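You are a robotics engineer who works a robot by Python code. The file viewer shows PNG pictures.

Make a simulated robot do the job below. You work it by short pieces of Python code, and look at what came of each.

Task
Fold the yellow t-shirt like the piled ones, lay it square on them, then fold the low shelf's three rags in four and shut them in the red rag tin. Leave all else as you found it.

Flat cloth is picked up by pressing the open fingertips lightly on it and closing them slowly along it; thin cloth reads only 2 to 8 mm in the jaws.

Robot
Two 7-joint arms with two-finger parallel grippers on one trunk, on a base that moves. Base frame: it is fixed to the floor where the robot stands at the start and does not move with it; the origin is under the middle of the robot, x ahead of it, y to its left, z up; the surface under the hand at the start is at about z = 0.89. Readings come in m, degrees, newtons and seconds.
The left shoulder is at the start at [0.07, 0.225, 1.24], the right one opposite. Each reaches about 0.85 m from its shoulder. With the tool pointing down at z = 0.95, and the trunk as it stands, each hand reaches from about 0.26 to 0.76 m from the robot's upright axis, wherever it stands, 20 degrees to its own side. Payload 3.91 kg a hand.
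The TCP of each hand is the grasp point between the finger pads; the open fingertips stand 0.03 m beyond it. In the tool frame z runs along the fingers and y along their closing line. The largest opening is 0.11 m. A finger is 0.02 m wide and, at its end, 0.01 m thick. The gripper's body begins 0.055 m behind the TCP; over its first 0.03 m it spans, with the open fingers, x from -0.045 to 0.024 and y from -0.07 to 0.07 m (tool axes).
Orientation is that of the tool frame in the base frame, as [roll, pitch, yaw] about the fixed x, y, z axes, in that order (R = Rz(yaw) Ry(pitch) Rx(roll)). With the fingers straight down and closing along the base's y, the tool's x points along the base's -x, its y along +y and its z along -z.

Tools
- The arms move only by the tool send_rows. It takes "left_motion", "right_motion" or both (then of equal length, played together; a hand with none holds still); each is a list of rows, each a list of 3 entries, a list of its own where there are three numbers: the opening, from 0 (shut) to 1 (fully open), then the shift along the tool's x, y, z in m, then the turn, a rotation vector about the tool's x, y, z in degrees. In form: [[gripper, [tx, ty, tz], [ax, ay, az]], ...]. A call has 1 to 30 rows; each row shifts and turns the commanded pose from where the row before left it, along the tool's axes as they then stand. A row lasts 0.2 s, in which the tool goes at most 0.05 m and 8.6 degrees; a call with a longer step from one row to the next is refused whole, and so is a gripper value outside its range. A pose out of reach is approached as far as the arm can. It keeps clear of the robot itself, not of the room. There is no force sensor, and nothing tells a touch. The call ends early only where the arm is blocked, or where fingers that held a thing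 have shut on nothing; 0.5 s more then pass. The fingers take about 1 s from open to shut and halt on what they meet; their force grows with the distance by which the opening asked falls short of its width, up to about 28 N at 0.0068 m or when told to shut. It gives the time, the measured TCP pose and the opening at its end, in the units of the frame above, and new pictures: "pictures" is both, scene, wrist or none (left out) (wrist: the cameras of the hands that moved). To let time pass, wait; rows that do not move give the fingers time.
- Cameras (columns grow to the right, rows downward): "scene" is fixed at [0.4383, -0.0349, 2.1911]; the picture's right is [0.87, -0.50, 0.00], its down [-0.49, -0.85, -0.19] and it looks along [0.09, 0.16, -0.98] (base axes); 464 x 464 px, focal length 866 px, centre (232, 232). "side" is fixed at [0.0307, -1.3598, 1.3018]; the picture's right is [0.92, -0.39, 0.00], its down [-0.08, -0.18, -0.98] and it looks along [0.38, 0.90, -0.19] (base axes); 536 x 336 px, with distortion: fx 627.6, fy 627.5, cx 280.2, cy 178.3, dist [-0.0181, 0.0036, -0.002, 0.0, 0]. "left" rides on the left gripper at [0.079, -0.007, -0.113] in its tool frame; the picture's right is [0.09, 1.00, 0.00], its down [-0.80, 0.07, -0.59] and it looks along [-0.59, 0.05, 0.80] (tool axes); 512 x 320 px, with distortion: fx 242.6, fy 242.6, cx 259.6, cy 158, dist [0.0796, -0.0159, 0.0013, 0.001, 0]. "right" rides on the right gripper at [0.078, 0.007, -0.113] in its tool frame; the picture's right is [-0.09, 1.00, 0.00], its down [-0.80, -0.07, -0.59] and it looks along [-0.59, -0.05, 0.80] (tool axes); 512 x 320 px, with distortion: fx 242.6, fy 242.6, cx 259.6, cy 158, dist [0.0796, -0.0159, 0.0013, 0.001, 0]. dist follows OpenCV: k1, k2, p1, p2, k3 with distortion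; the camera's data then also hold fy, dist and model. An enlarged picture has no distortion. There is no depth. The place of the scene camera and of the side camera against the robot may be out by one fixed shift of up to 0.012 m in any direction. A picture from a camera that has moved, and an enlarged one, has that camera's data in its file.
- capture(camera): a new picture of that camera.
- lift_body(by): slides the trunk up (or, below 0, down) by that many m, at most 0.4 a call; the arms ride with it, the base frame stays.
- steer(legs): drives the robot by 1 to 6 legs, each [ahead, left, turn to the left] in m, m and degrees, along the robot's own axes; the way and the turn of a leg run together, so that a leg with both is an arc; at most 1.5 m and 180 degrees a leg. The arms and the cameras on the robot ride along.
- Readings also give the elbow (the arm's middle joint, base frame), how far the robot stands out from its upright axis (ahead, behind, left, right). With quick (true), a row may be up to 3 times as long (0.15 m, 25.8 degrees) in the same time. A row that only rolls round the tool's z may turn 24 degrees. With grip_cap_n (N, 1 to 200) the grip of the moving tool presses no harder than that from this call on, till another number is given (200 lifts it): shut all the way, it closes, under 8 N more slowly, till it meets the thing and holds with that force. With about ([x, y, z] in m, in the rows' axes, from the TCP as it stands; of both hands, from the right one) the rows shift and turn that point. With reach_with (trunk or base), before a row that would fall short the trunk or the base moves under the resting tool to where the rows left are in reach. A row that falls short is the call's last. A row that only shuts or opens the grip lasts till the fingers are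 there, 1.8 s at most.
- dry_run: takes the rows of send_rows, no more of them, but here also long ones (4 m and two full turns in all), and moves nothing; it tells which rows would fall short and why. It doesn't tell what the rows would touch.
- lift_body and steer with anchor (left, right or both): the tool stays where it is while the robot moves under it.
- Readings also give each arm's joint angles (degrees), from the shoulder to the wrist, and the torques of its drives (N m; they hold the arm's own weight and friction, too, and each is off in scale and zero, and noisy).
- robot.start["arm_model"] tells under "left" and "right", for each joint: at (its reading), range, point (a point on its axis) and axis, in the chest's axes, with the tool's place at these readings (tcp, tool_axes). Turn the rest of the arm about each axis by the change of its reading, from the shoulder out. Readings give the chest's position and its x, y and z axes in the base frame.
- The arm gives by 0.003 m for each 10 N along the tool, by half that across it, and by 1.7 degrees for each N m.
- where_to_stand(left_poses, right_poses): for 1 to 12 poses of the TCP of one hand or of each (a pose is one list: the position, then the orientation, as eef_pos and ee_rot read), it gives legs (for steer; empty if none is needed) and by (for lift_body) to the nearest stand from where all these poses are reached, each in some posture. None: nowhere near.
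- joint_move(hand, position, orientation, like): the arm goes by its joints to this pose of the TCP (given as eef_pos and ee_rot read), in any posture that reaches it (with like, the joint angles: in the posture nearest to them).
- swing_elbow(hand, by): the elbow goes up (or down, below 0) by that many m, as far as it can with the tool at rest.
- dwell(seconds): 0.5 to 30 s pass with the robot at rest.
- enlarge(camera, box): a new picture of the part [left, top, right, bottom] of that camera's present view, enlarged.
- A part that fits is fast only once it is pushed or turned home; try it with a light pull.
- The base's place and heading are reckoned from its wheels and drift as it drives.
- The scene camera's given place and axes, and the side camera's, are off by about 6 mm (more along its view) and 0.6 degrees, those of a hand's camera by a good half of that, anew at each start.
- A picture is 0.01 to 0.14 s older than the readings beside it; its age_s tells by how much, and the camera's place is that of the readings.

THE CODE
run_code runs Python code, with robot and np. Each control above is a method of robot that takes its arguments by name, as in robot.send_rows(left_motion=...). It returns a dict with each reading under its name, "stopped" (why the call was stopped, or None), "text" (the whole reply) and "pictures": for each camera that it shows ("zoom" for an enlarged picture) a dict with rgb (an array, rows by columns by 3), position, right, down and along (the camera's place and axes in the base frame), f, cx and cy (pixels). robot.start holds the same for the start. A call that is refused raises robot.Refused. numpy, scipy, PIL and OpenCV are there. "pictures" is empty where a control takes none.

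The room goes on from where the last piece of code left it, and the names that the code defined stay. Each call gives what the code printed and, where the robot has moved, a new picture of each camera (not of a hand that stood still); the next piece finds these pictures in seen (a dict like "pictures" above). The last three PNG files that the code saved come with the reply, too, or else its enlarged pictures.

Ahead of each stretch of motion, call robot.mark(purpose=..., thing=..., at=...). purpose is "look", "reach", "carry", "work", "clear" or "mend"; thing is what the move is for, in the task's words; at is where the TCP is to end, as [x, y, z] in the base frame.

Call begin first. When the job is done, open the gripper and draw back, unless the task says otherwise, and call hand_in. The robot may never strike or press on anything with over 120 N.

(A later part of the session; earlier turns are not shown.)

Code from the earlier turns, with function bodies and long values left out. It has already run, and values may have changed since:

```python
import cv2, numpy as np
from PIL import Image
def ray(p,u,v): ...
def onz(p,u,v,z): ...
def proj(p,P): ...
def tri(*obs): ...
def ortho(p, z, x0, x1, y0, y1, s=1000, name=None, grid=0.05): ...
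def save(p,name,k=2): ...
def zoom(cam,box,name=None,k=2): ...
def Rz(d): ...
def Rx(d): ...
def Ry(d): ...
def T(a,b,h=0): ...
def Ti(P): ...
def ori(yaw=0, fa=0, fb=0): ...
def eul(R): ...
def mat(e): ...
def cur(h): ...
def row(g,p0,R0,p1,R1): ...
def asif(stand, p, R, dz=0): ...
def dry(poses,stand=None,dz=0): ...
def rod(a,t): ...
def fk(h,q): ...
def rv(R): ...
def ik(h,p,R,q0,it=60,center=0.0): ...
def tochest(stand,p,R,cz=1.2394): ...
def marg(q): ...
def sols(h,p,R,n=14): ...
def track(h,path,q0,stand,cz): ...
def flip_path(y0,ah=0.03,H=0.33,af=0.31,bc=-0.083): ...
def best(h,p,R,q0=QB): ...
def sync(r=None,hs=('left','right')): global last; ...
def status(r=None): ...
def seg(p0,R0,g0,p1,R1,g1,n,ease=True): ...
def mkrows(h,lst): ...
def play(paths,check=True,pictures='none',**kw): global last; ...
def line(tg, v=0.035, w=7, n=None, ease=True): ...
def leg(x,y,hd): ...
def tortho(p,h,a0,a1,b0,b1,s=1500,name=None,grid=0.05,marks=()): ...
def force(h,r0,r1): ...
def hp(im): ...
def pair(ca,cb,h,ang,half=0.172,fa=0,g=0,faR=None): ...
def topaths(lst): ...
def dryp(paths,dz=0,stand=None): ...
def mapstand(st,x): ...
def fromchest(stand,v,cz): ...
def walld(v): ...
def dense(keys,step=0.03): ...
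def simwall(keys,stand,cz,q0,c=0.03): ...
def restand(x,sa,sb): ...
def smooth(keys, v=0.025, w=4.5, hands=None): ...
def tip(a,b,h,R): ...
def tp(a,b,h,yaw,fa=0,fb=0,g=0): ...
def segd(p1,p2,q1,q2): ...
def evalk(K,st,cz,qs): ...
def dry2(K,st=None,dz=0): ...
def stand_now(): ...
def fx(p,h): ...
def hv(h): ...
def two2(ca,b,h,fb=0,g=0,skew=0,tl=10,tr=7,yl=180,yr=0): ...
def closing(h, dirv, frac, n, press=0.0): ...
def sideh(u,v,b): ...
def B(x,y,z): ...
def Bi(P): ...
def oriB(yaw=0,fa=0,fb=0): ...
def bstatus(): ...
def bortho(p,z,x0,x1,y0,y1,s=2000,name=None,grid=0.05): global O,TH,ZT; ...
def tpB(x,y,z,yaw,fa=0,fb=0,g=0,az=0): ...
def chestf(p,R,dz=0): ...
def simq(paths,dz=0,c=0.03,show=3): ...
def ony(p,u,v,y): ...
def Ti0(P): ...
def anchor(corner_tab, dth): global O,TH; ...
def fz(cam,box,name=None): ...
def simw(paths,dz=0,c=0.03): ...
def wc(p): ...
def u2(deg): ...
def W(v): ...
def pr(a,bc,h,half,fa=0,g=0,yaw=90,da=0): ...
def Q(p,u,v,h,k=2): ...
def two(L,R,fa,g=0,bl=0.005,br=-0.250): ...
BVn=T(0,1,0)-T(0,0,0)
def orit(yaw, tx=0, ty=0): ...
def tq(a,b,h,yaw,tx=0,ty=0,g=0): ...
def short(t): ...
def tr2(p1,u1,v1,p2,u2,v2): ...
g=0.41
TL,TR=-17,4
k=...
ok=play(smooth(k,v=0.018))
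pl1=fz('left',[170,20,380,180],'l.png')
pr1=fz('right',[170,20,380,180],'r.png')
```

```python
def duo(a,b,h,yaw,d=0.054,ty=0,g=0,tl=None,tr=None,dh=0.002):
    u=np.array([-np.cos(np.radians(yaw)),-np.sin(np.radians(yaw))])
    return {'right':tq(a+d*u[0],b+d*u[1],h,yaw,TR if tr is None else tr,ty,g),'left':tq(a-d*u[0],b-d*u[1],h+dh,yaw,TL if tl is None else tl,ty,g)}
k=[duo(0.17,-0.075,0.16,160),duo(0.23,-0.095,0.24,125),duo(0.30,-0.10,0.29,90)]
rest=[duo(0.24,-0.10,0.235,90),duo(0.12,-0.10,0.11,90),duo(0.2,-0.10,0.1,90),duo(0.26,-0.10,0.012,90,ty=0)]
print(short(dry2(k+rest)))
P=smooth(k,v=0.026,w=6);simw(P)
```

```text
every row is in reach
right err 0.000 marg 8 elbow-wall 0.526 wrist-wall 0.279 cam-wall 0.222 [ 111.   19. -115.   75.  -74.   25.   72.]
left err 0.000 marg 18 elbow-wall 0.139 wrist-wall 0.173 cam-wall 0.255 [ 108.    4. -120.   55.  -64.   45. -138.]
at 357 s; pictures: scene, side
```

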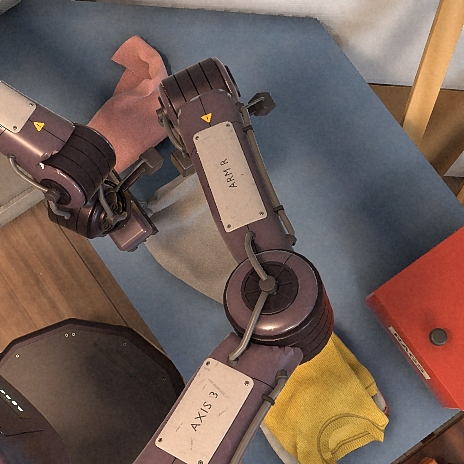

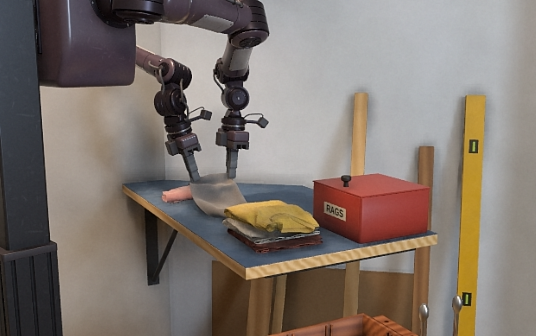

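```python
robot.mark(purpose='work',thing='grey rag (second fold)',at=list(T(0.30,-0.154,0.32)))
ok=play(P);status()
pl1=fz('left',[150,0,400,200],'l.png');pr1=fz('right',[170,0,400,180],'r.png')
zoom('side',[200,60,360,230],'d.png');
```

```text
t 361.5 stopped None base [0.1013, 0.0625, 18.8] chest z 1.415
  left tab [ 0.302 -0.04   0.322] rot [179.8, -17.0, -87.2] gap 0.0031 lag [ 2.5 -2.4  1.4] q [ 106    4 -115   53  -70   41 -143] elb [0.373, 0.396, 1.492]
  right tab [ 0.3   -0.157  0.32 ] rot [-179.7, 4.1, -86.5] gap 0.002 lag [-0.2 -0.9  0.5] q [ 113   20 -116   78  -72   26   74] elb [0.526, -0.121, 1.521]
at 362 s; pictures: scene, right, left, side, l.png, r.png, d.png
```

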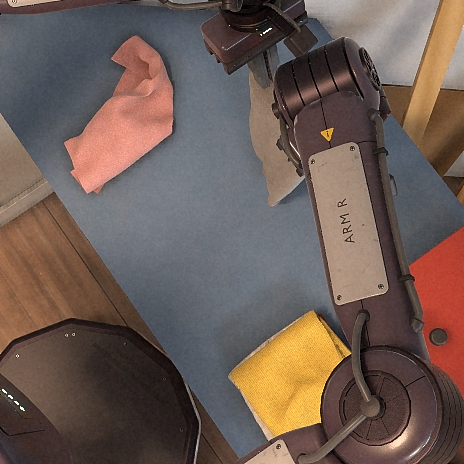

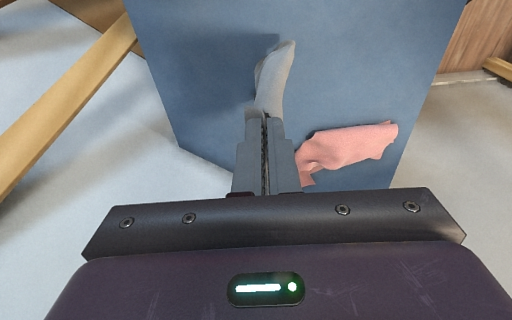

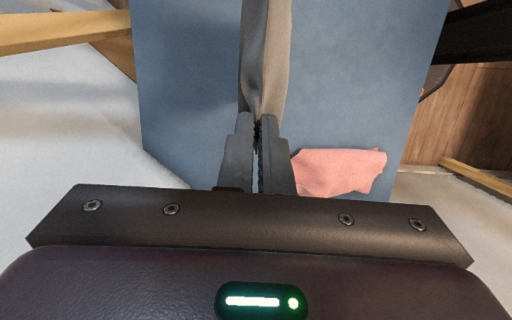

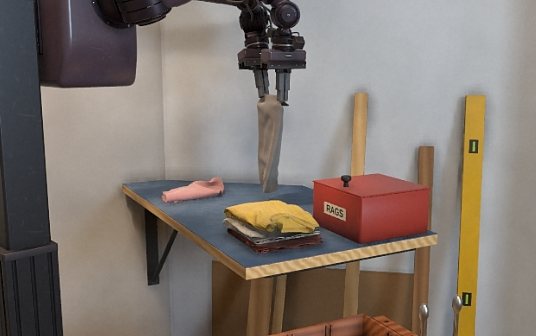

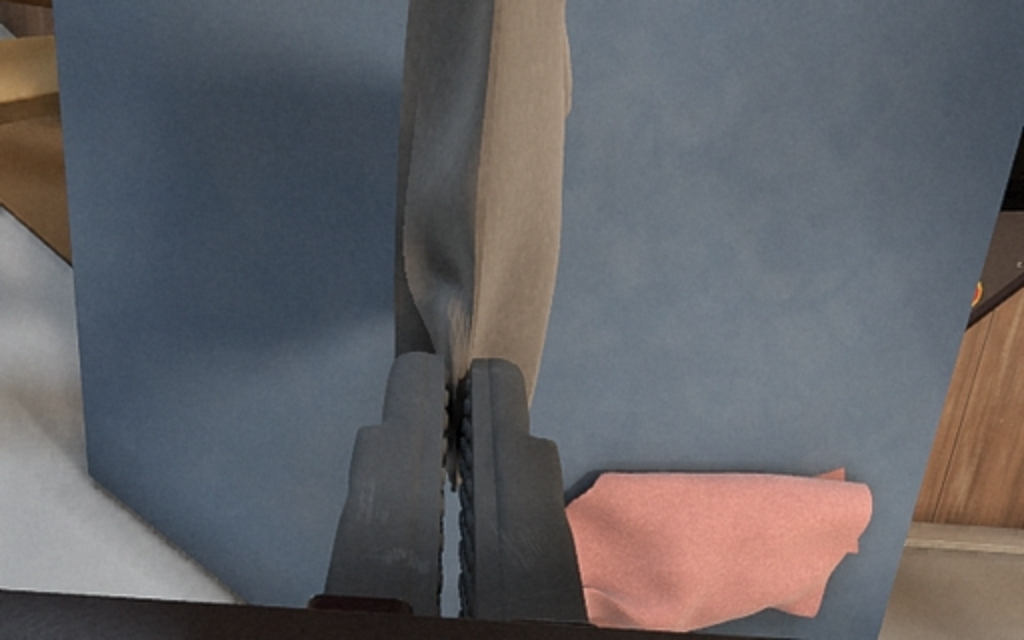

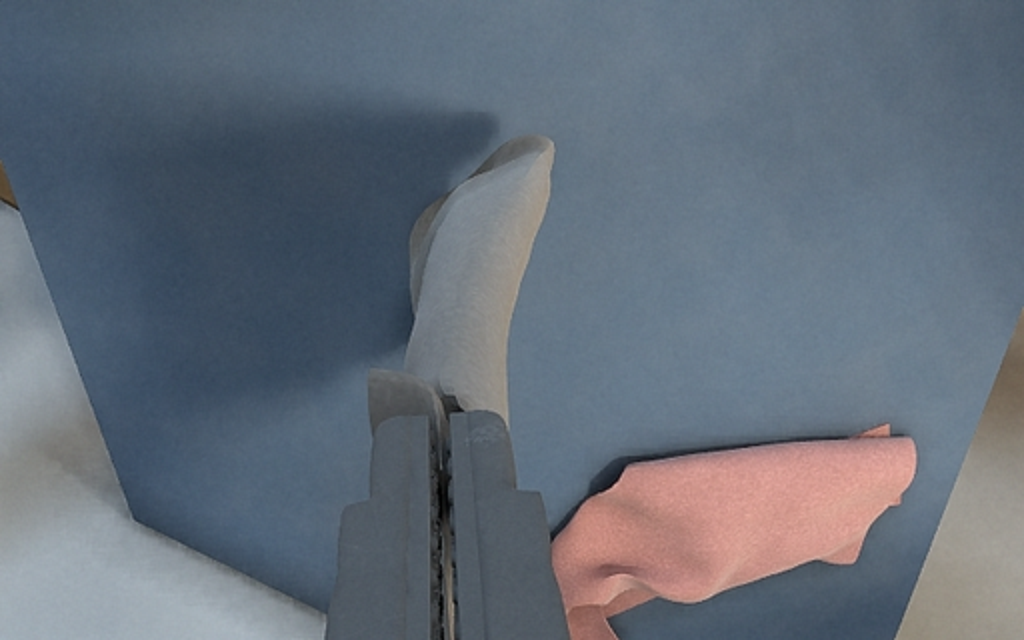

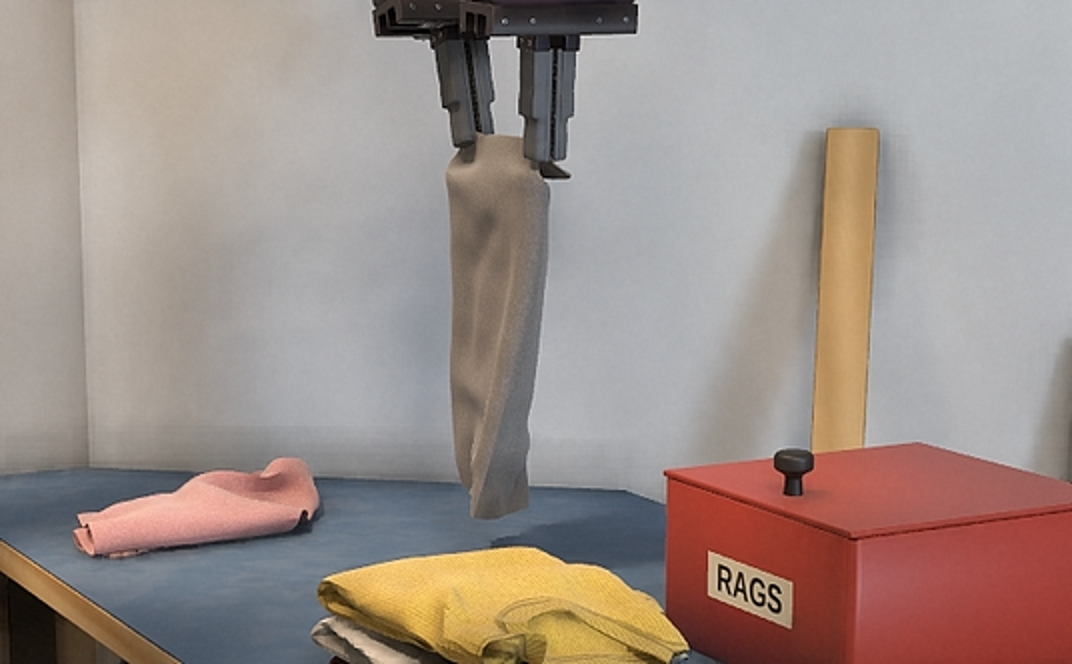

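```python
robot.mark(purpose='work',thing='grey rag (second fold)',at=list(T(0.09,-0.154,0.135)))
k=[duo(0.295,-0.10,0.268,90),duo(0.255,-0.10,0.247,90),duo(0.19,-0.10,0.195,90),duo(0.13,-0.10,0.138,90),duo(0.092,-0.10,0.102,90)]
P=smooth(k,v=0.024,w=6);simw(P)
ok=play(P);status()
pR=hv('right');save(pR,'r.png',2)
ps=fz('scene',[120,100,360,340],'s.png')
zoom('side',[150,130,330,240],'d.png');
```

```text
right err 0.000 marg 13 elbow-wall 0.597 wrist-wall 0.309 cam-wall 0.384 [  95.   20. -122.  111.  -56.   -7.  103.]
left err 0.000 marg 16 elbow-wall 0.136 wrist-wall 0.173 cam-wall 0.256 [  90.   34. -118.  106.  -49.    3. -126.]
t 365.6 stopped None base [0.1013, 0.0625, 18.8] chest z 1.4165
  left tab [ 0.093 -0.038  0.134] rot [179.7, -17.1, -87.1] gap 0.0031 lag [ 0.9 -1.   0.8] q [  88   35 -114  105  -52    2 -128] elb [0.292, 0.528, 1.397]
  right tab [ 0.092 -0.156  0.133] rot [-179.6, 4.1, -86.6] gap 0.002 lag [-0.3  0.3  0.8] q [  93   22 -119  111  -59   -9  102] elb [0.545, -0.126, 1.42]
at 366 s; pictures: scene, right, left, side, r.png, s.png, d.png
```

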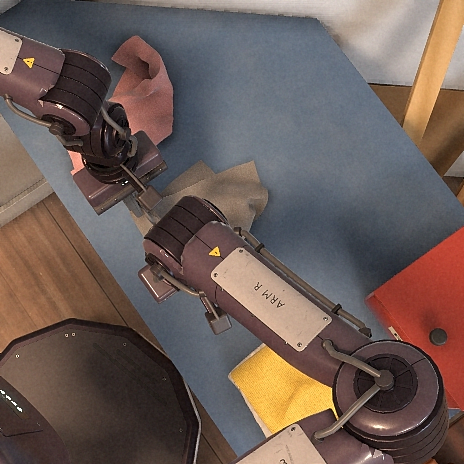

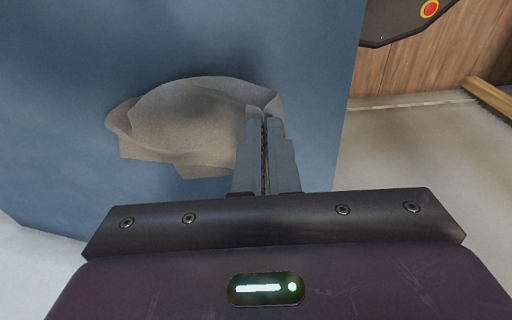

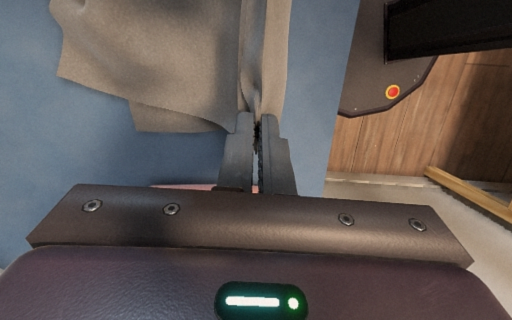

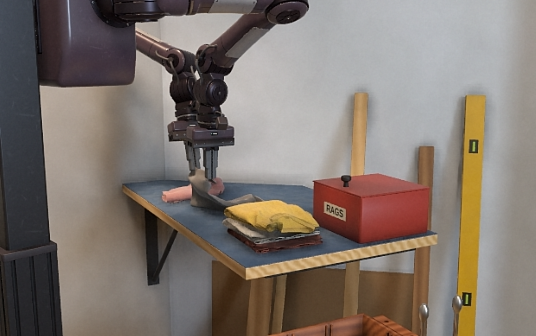

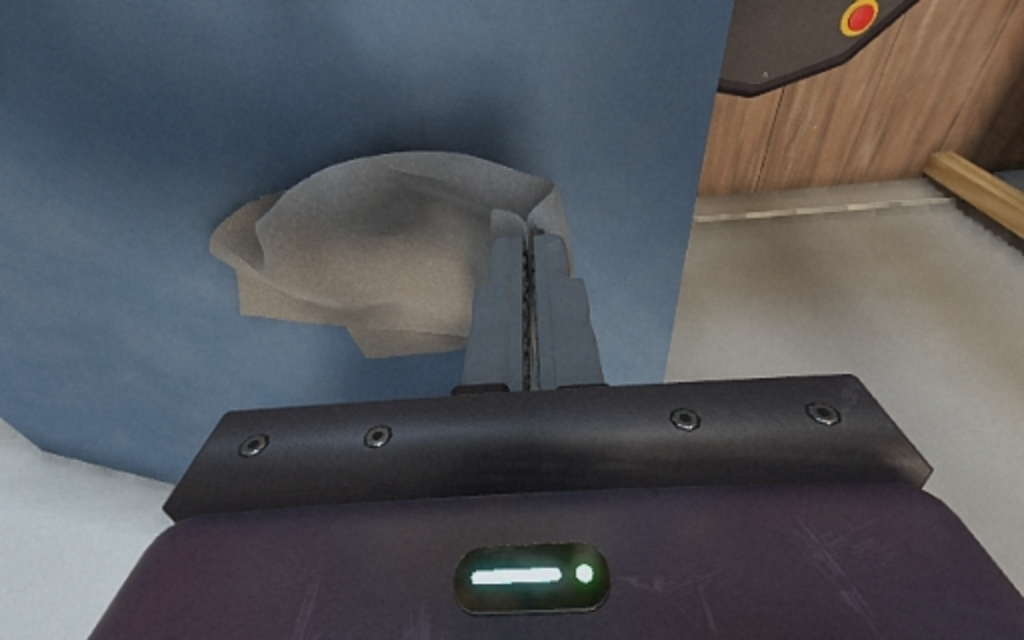

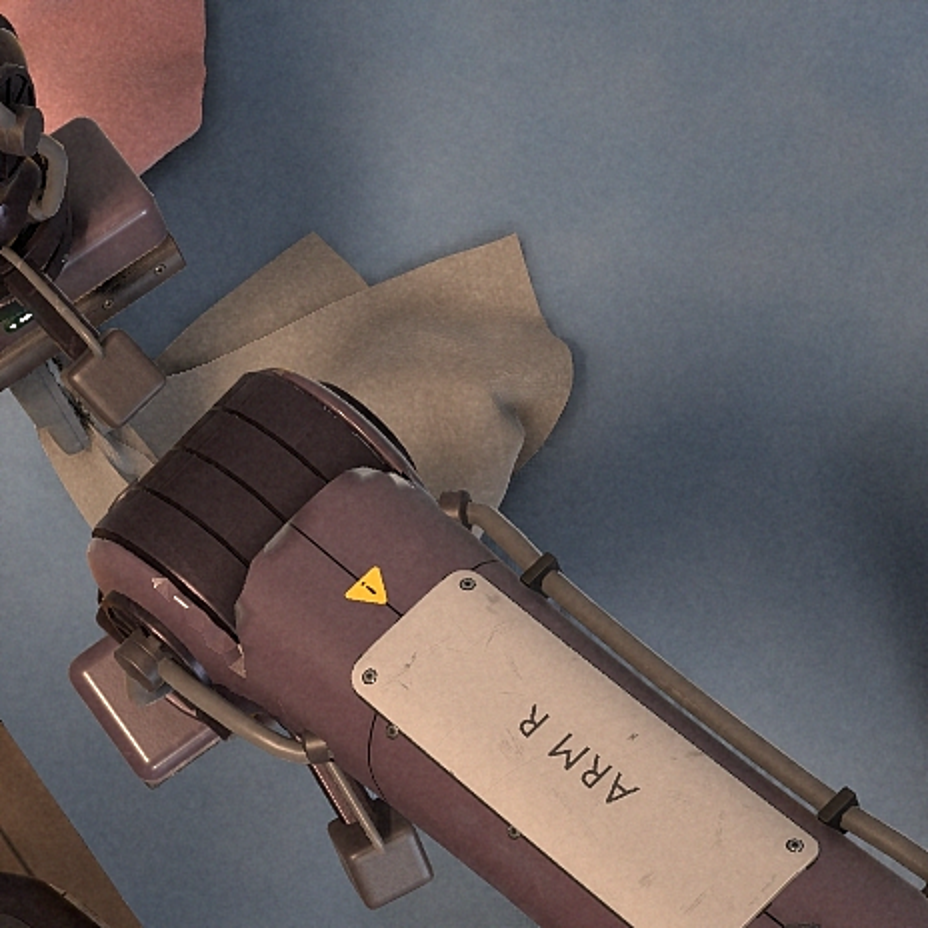

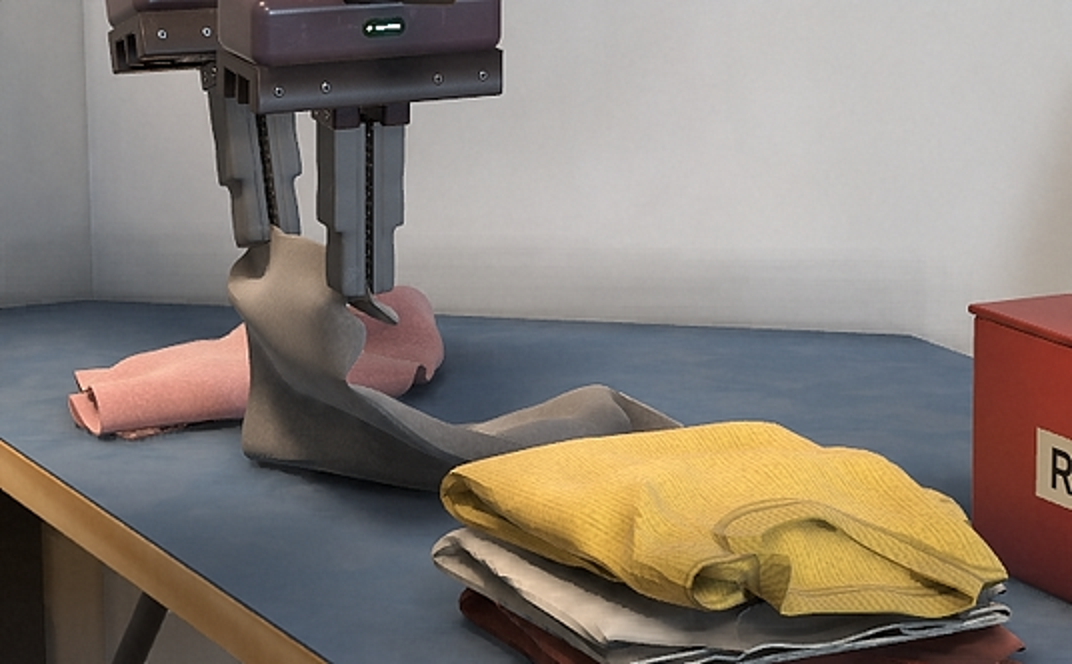

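```python
pL=hv('left')
a=tortho(pR,0.004,0.05,0.33,-0.24,0.04,2000);b=tortho(ps,0.004,0.05,0.33,-0.24,0.04,2000)
Image.fromarray(np.hstack([a,b])).save('o.png')
pr1=fz('right',[90,60,300,200],'r.png');pl1=fz('left',[30,0,300,170],'l.png')
for ty in (0,-8,-15):
  for aa in (-0.02,-0.05):
    print(ty,aa,short(dry2([duo(0.03,-0.10,0.07,90,ty=ty/2),duo(aa,-0.10,0.045,90,ty=ty)])))
```

```text
0 -0.02 every row is in reach
0 -0.05 every row is in reach
-8 -0.02 every row is in reach
-8 -0.05 every row is in reach
-15 -0.02 every row is in reach
-15 -0.05 every row is in reach
at 366 s; pictures: scene, side, o.png, r.png, l.png
```

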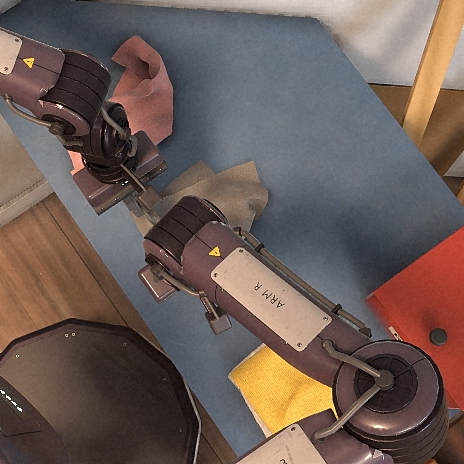

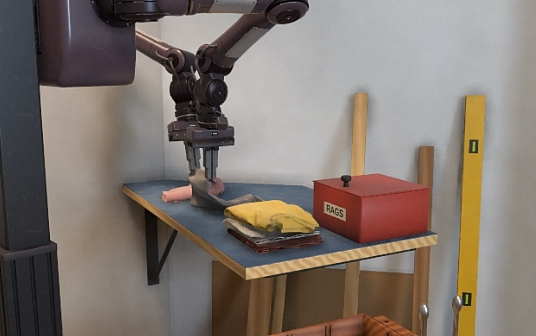

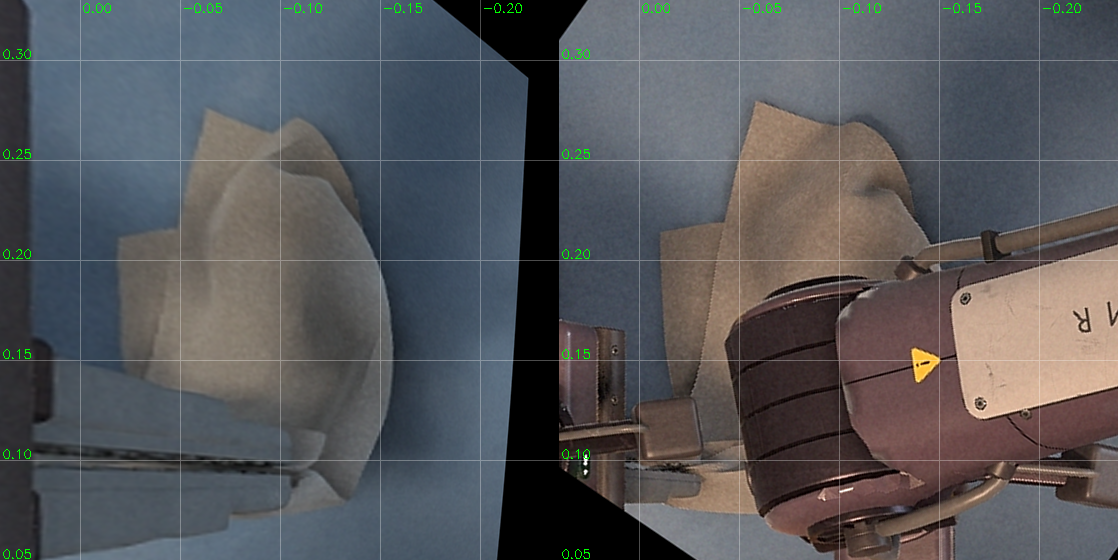

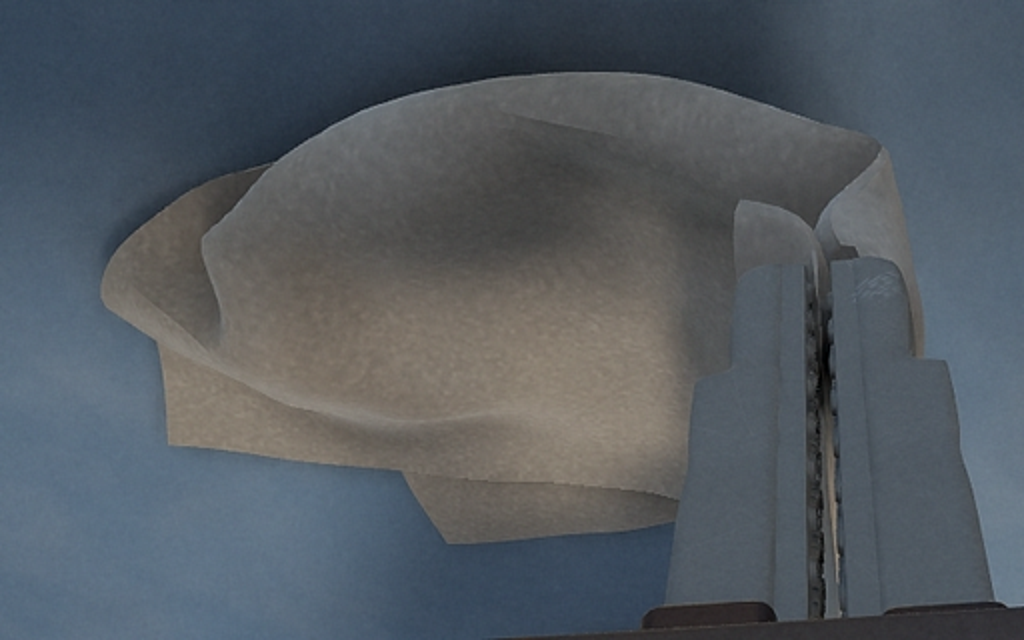

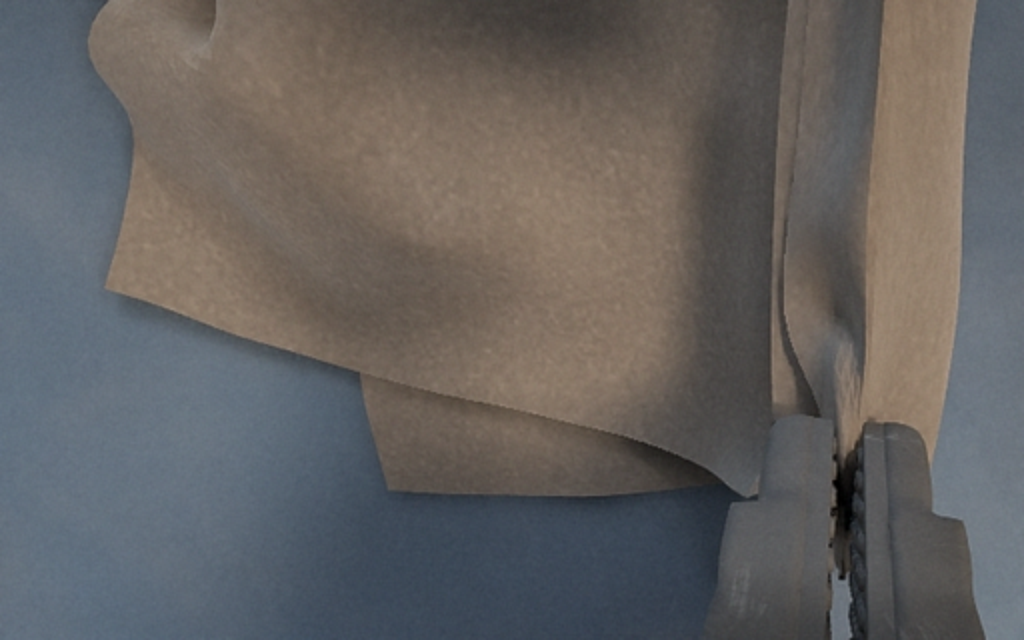

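```python
robot.mark(purpose='work',thing='grey rag (second fold)',at=list(T(-0.03,-0.15,0.08)))
k=[duo(0.04,-0.097,0.08,90,ty=-4,d=0.055),duo(-0.035,-0.092,0.05,90,ty=-10,d=0.055)]
P=smooth(k,v=0.02,w=6);simw(P)
ok=play(P);status()
pR=hv('right');save(pR,'r.png',2)
ps=fz('scene',[100,100,340,340],'s.png')
zoom('side',[120,130,300,240],'d.png');
```

```text
right err 0.000 marg 25 elbow-wall 0.584 wrist-wall 0.447 cam-wall 0.523 [  80.   15. -120.  112.  -55.  -13.  107.]
left err 0.000 marg 27 elbow-wall 0.112 wrist-wall 0.311 cam-wall 0.393 [  79.   41. -120.  114.  -51.   -3. -130.]
t 368.0 stopped None base [0.1013, 0.0625, 18.8] chest z 1.4153
  left tab [-0.029 -0.029  0.082] rot [170.0, -17.5, -87.1] gap 0.0031 lag [ 0.3 -0.3  1.3] q [  80   41 -120  115  -51   -3 -130] elb [0.259, 0.548, 1.366]
  right tab [-0.03  -0.148  0.081] rot [170.3, 4.2, -86.9] gap 0.002 lag [-0.6  0.5  1.2] q [  82   15 -121  113  -54  -13  109] elb [0.538, -0.092, 1.362]
at 368 s; pictures: scene, right, left, side, r.png, s.png, d.png
```

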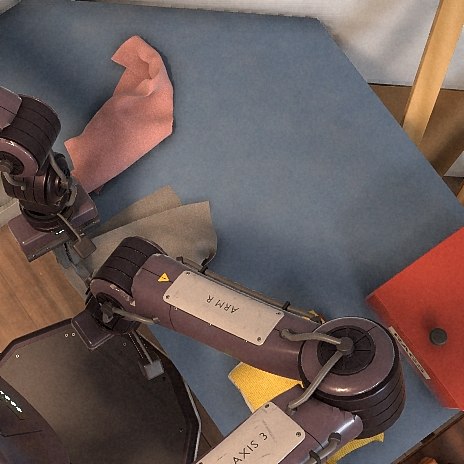

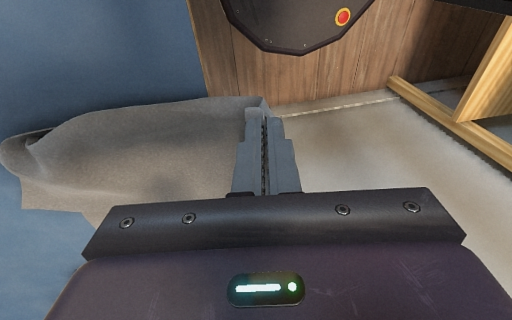

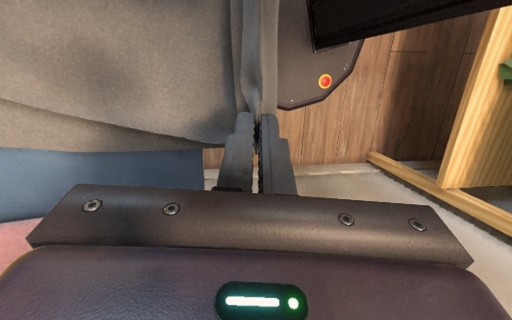

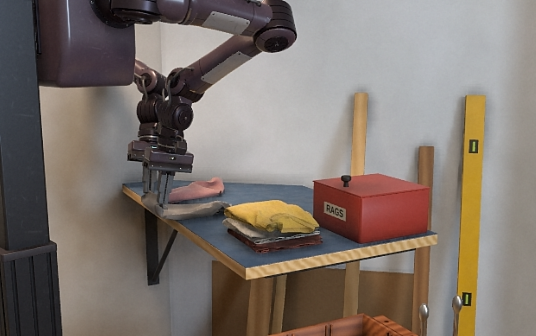

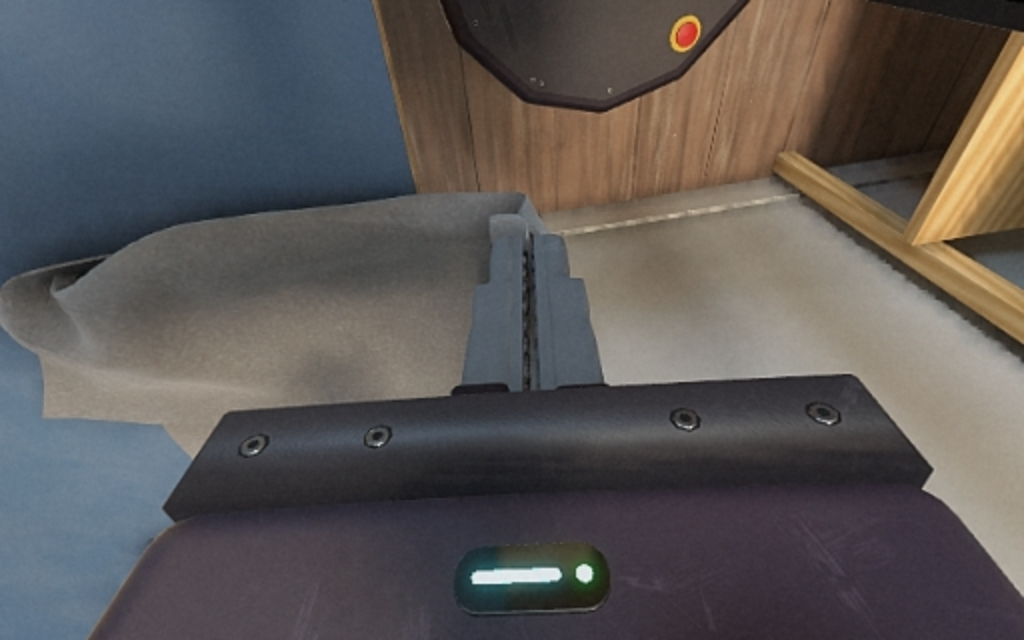

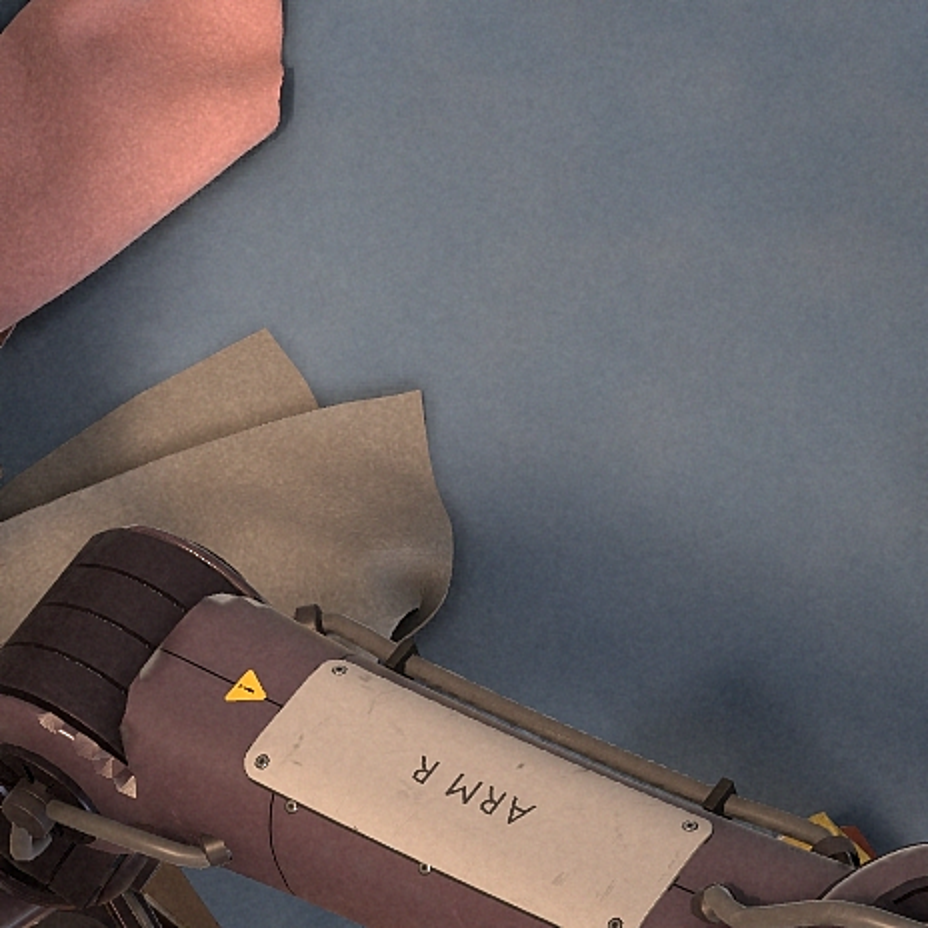

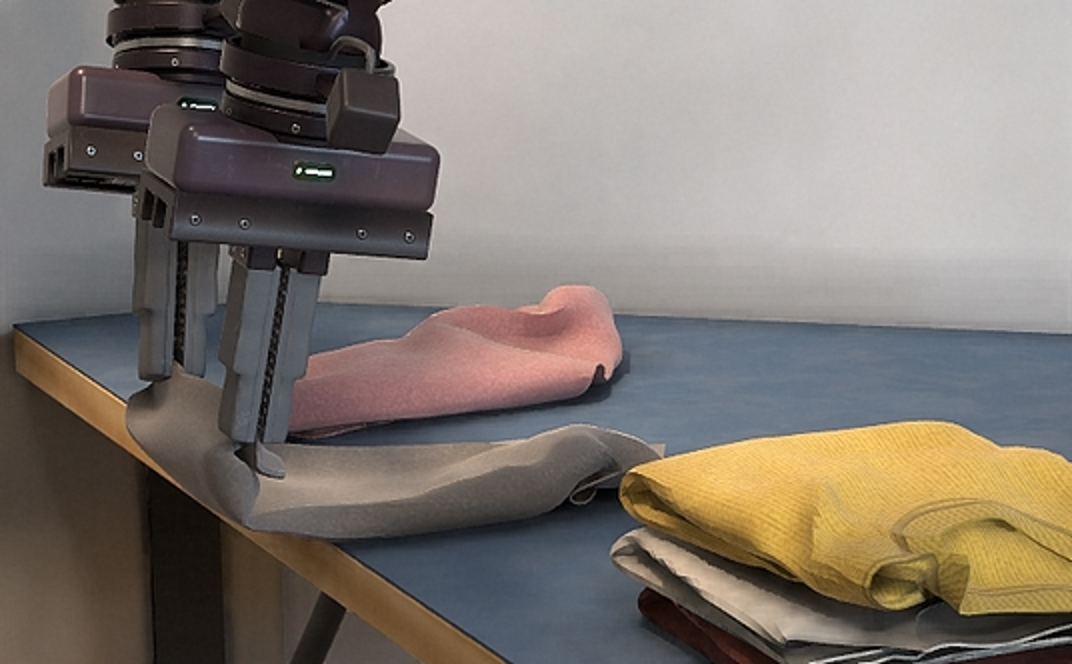

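```python
def side2(c,th,s,h,half=0.127,yl=180,yr=180,tl=0,tr=0,ty=0,g=0):
    u=np.array([np.cos(np.radians(th)),np.sin(np.radians(th))]);v=np.array([-u[1],u[0]])
    L=np.array(c)-half*u+s*v;R=np.array(c)+half*u+s*v
    sg=lambda y:1 if abs((y%360)-180)<90 else -1
    return {'left':tq(L[0],L[1],h,yl+th,tl,ty*sg(yl),g),'right':tq(R[0],R[1],h,yr+th,tr,ty*sg(yr),g)}
for th in (0,-8):
  for cb in (-0.08,-0.10):
    c=(0.195,cb)
    pre=[{'left':tq(0.1,0.0,0.15,130),'right':tq(0.25,-0.2,0.15,50)}]
    A=[side2(c,th,0.11,0.29,yr=22,tr=8),side2(c,th,-0.13,0.095,yr=22,tr=8),side2(c,th,0.055,0.01,yr=22,tr=8)]
    print('toward -b',th,cb,short(dry2(pre+A)))
    A=[side2(c,th,-0.11,0.29,yr=22,tr=8),side2(c,th,0.15,0.095,yr=22,tr=8),side2(c,th,-0.055,0.01,yr=22,tr=8)]
    print('toward +b',th,cb,short(dry2(pre+A)))
```

```text
toward -b 0 -0.08 right hand would fall short: row 2, 4 (row 2: the arm would meet the robot's body 0.022 2.0; another posture of the arm reaches the last pose)
toward +b 0 -0.08 right hand would fall short: row 3, 4 (row 3: the arm would meet the robot's body 0.087 0.0; another posture of the arm reaches the last pose)
toward -b 0 -0.1 every row is in reach
toward +b 0 -0.1 right hand would fall short: row 3, 4 (row 3: the arm would meet the robot's body 0.065 0.0; another posture of the arm reaches the last pose)
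toward -b -8 -0.08 right hand would fall short: row 2, 4 (row 2: the arm would meet the robot's body 0.019 3.0; another posture of the arm reaches the last pose)
toward +b -8 -0.08 right hand would fall short: row 3, 4 (row 3: the arm would meet the robot's body 0.078 0.0; another posture of the arm reaches the last pose)
toward -b -8 -0.1 every row is in reach
toward +b -8 -0.1 right hand would fall short: row 3, 4 (row 3: the arm would meet the robot's body 0.062 0.0; another posture of the arm reaches the last pose)
at 368 s; pictures: scene, side
```

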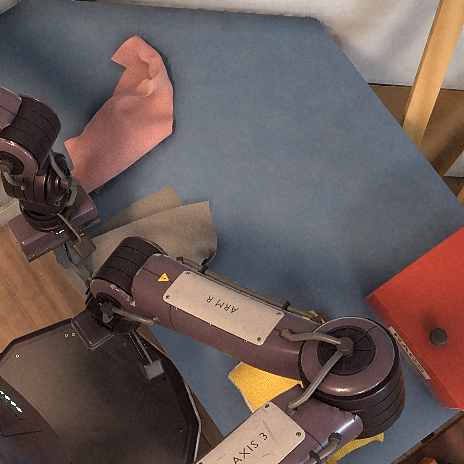

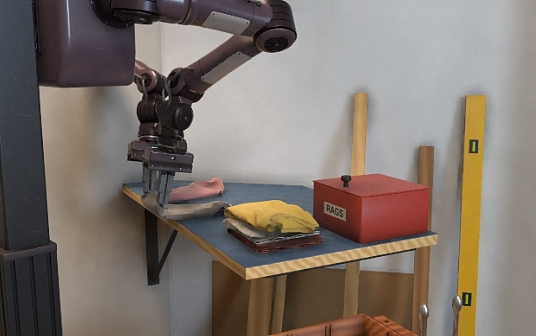

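```python
robot.mark(purpose='mend',thing='grey rag (set down to refold)',at=list(T(0.04,-0.147,0.06)))
k=[duo(0.0,-0.092,0.052,90,ty=-5,d=0.055),duo(0.035,-0.092,0.03,90,ty=0,d=0.055)]
ok=play(smooth(k,v=0.02,w=6));
robot.mark(purpose='reach',thing='grey rag far corner',at=list(T(0.185,-0.075,0.08)))
k=[duo(0.035,-0.092,0.035,90,d=0.055,g=0.3),
   {'left':tq(0.045,-0.01,0.085,90,-14,0,0.3),'right':tq(0.05,-0.145,0.085,90,3,0,0.3)},
   {'left':tq(0.11,0.09,0.11,90,-10,0,0.28),'right':tq(0.14,-0.095,0.08,93,0,0,0.28)},
   {'left':tq(0.13,0.12,0.11,90,-10,0,0.28),'right':tq(0.183,-0.075,0.05,95,0,0,0.27)}]
P=smooth(k,v=0.024,w=6);simw(P)
ok=ok and play(P);status()
pr1=fz('right',[170,30,400,190],'r.png')
ps=fz('scene',[100,100,340,340],'s.png')
save(hv('left'),'l.png',2)
```

```text
right err 0.000 marg 22 elbow-wall 0.535 wrist-wall 0.319 cam-wall 0.386 [  85.    1. -121.   71.  -59.    5.   83.]
left err 0.000 marg 24 elbow-wall 0.098 wrist-wall 0.177 cam-wall 0.256 [  92.   44. -118.   92.  -58.    9. -148.]
t 373.9 stopped None base [0.1013, 0.0625, 18.8] chest z 1.4153
  left tab [0.13  0.126 0.14 ] rot [179.9, -10.4, -86.8] gap 0.0304 lag [0.2 0.6 0.5] q [  94   45 -118   93  -58   10 -147] elb [0.249, 0.559, 1.42]
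  right tab [ 0.182 -0.075  0.08 ] rot [-179.9, -0.1, -81.7] gap 0.03 lag [-0.6  0.3 -0.3] q [  87    1 -123   73  -58    6   85] elb [0.524, -0.022, 1.387]
at 374 s; pictures: scene, right, left, side, r.png, s.png, l.png
```

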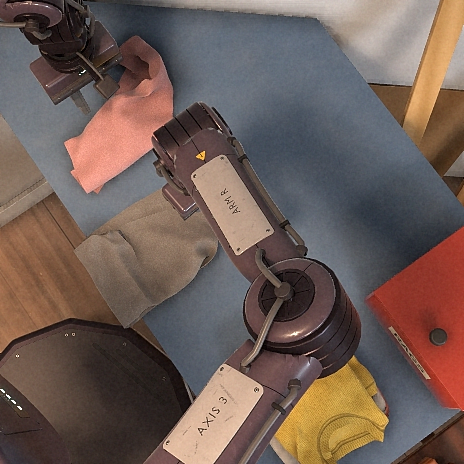

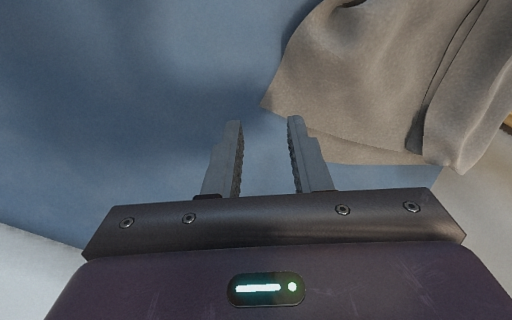

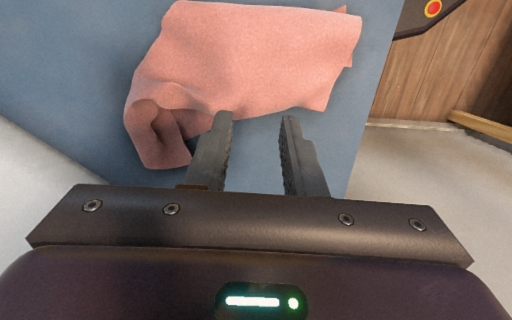

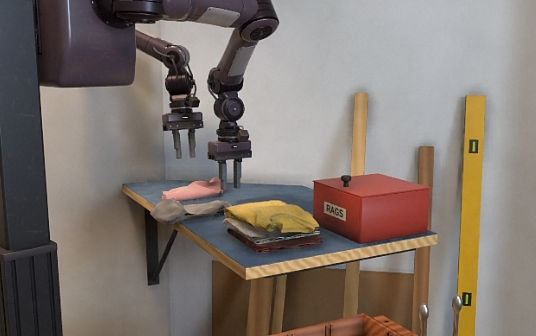

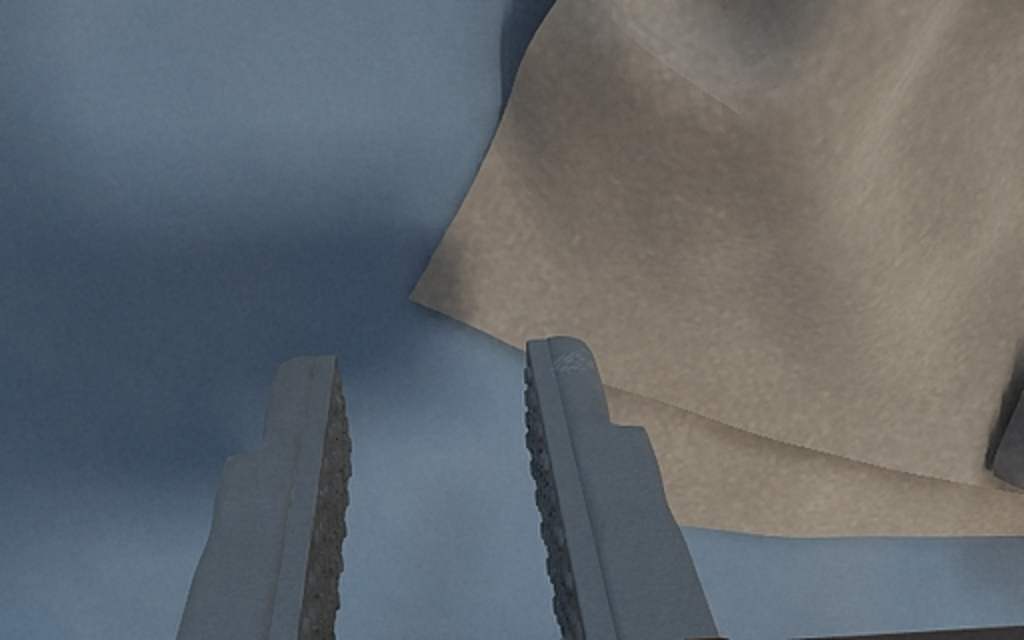

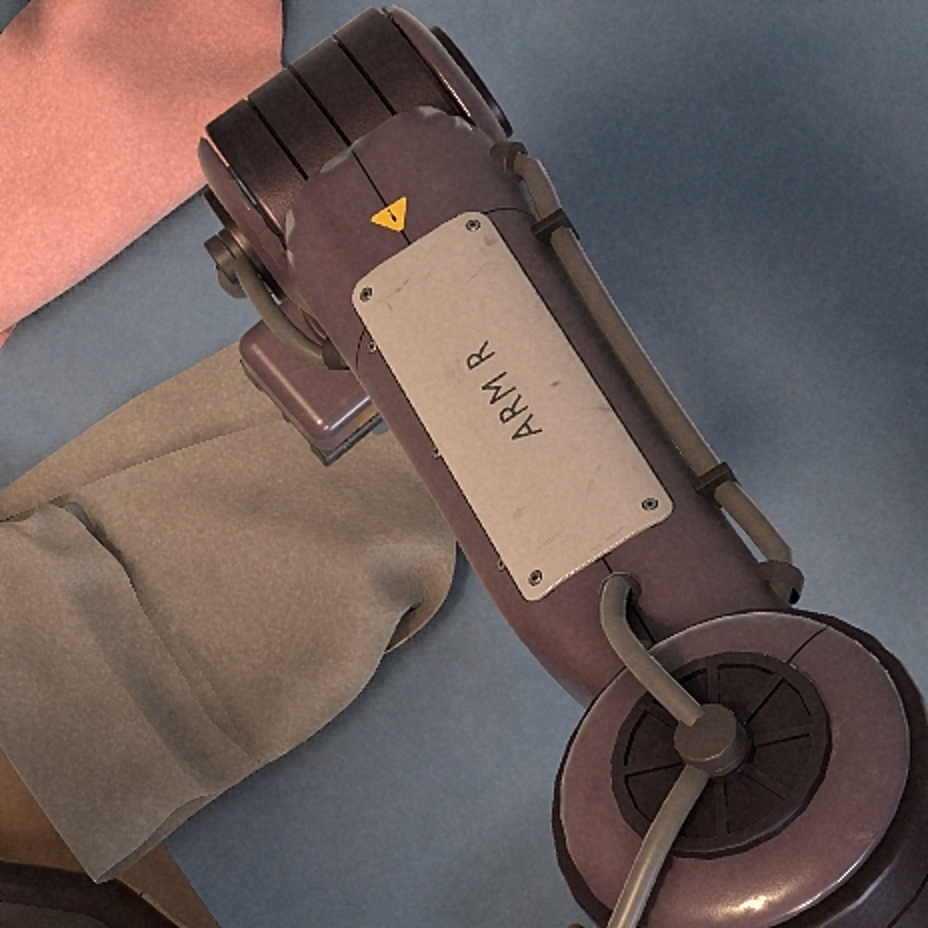

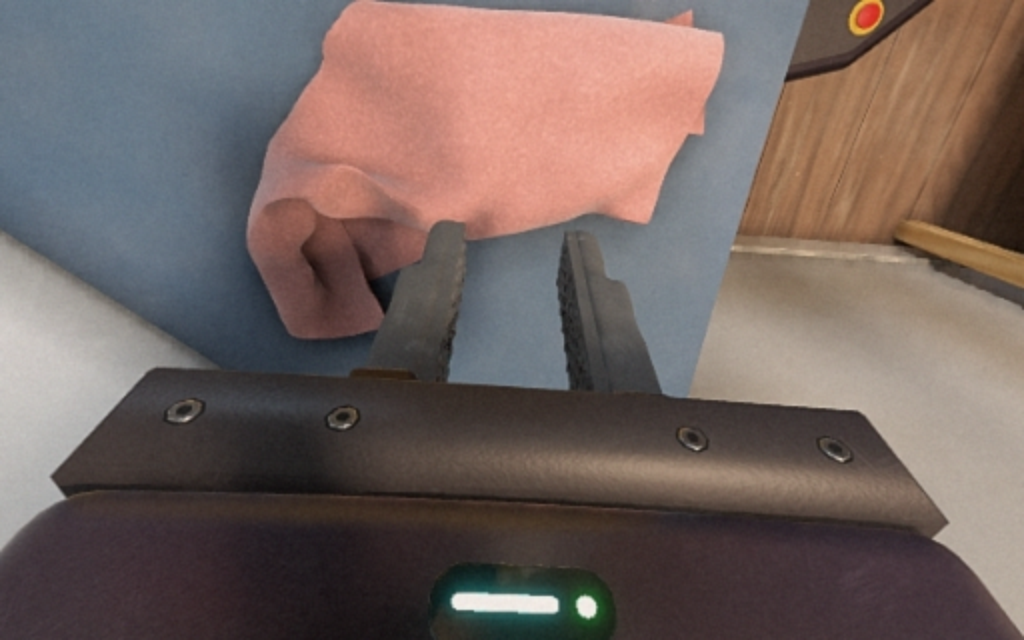

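```python
print('TC',Q(pr1,411,298,0.002),'far edge',Q(pr1,470,190,0.002),Q(pr1,502,115,0.003),'long edge',Q(pr1,525,351,0.002),Q(pr1,610,387,0.003))
```

```text
TC [ 0.187 -0.072  0.002] far edge [ 0.176 -0.094  0.002] [ 0.171 -0.108  0.003] long edge [ 0.163 -0.06   0.002] [ 0.144 -0.052  0.003]
at 374 s; pictures: none, as the robot has not moved
```

```python
def dv(deg):return T(np.cos(np.radians(deg)),np.sin(np.radians(deg)),0)-T(0,0,0)
g=0.255
k=[{'right':tq(0.165,-0.080,0.02,87,0,0,g)},{'right':tq(0.163,-0.080,-0.002,86,0,0,g)}]
ok=play(smooth(k,v=0.014));status()
fz('right',[210,60,330,150],'r0.png')
ok=ok and play({'right':closing('right',dv(176),0.7,6)});status()
fz('right',[210,60,330,150],'r.png');
```

```text
t 375.6 stopped None base [0.1013, 0.0624, 18.8] chest z 1.4154
  left tab [0.131 0.126 0.14 ] rot [179.9, -10.4, -86.8] gap 0.0304 lag [ 0.6  0.3 -0. ] q [  93   44 -118   93  -58   10 -147] elb [0.25, 0.558, 1.419]
  right tab [ 0.162 -0.08   0.032] rot [179.7, -0.2, -90.4] gap 0.0273 lag [-1.2  0.4  4.1] q [  79    1 -123   69  -56    1   91] elb [0.517, -0.02, 1.349]
t 381.9 stopped None base [0.1013, 0.0625, 18.8] chest z 1.4153
  left tab [0.131 0.126 0.14 ] rot [179.9, -10.4, -86.8] gap 0.0304 lag [0.4 0.3 0.5] q [  93   44 -118   93  -58   10 -147] elb [0.25, 0.559, 1.419]
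  right tab [ 0.157 -0.079  0.032] rot [-179.7, 0.0, -90.9] gap 0.0039 lag [1.4 0.8 4.2] q [  79    1 -122   70  -56   -1   92] elb [0.517, -0.021, 1.348]
at 382 s; pictures: scene, right, side, r0.png, r.png
```

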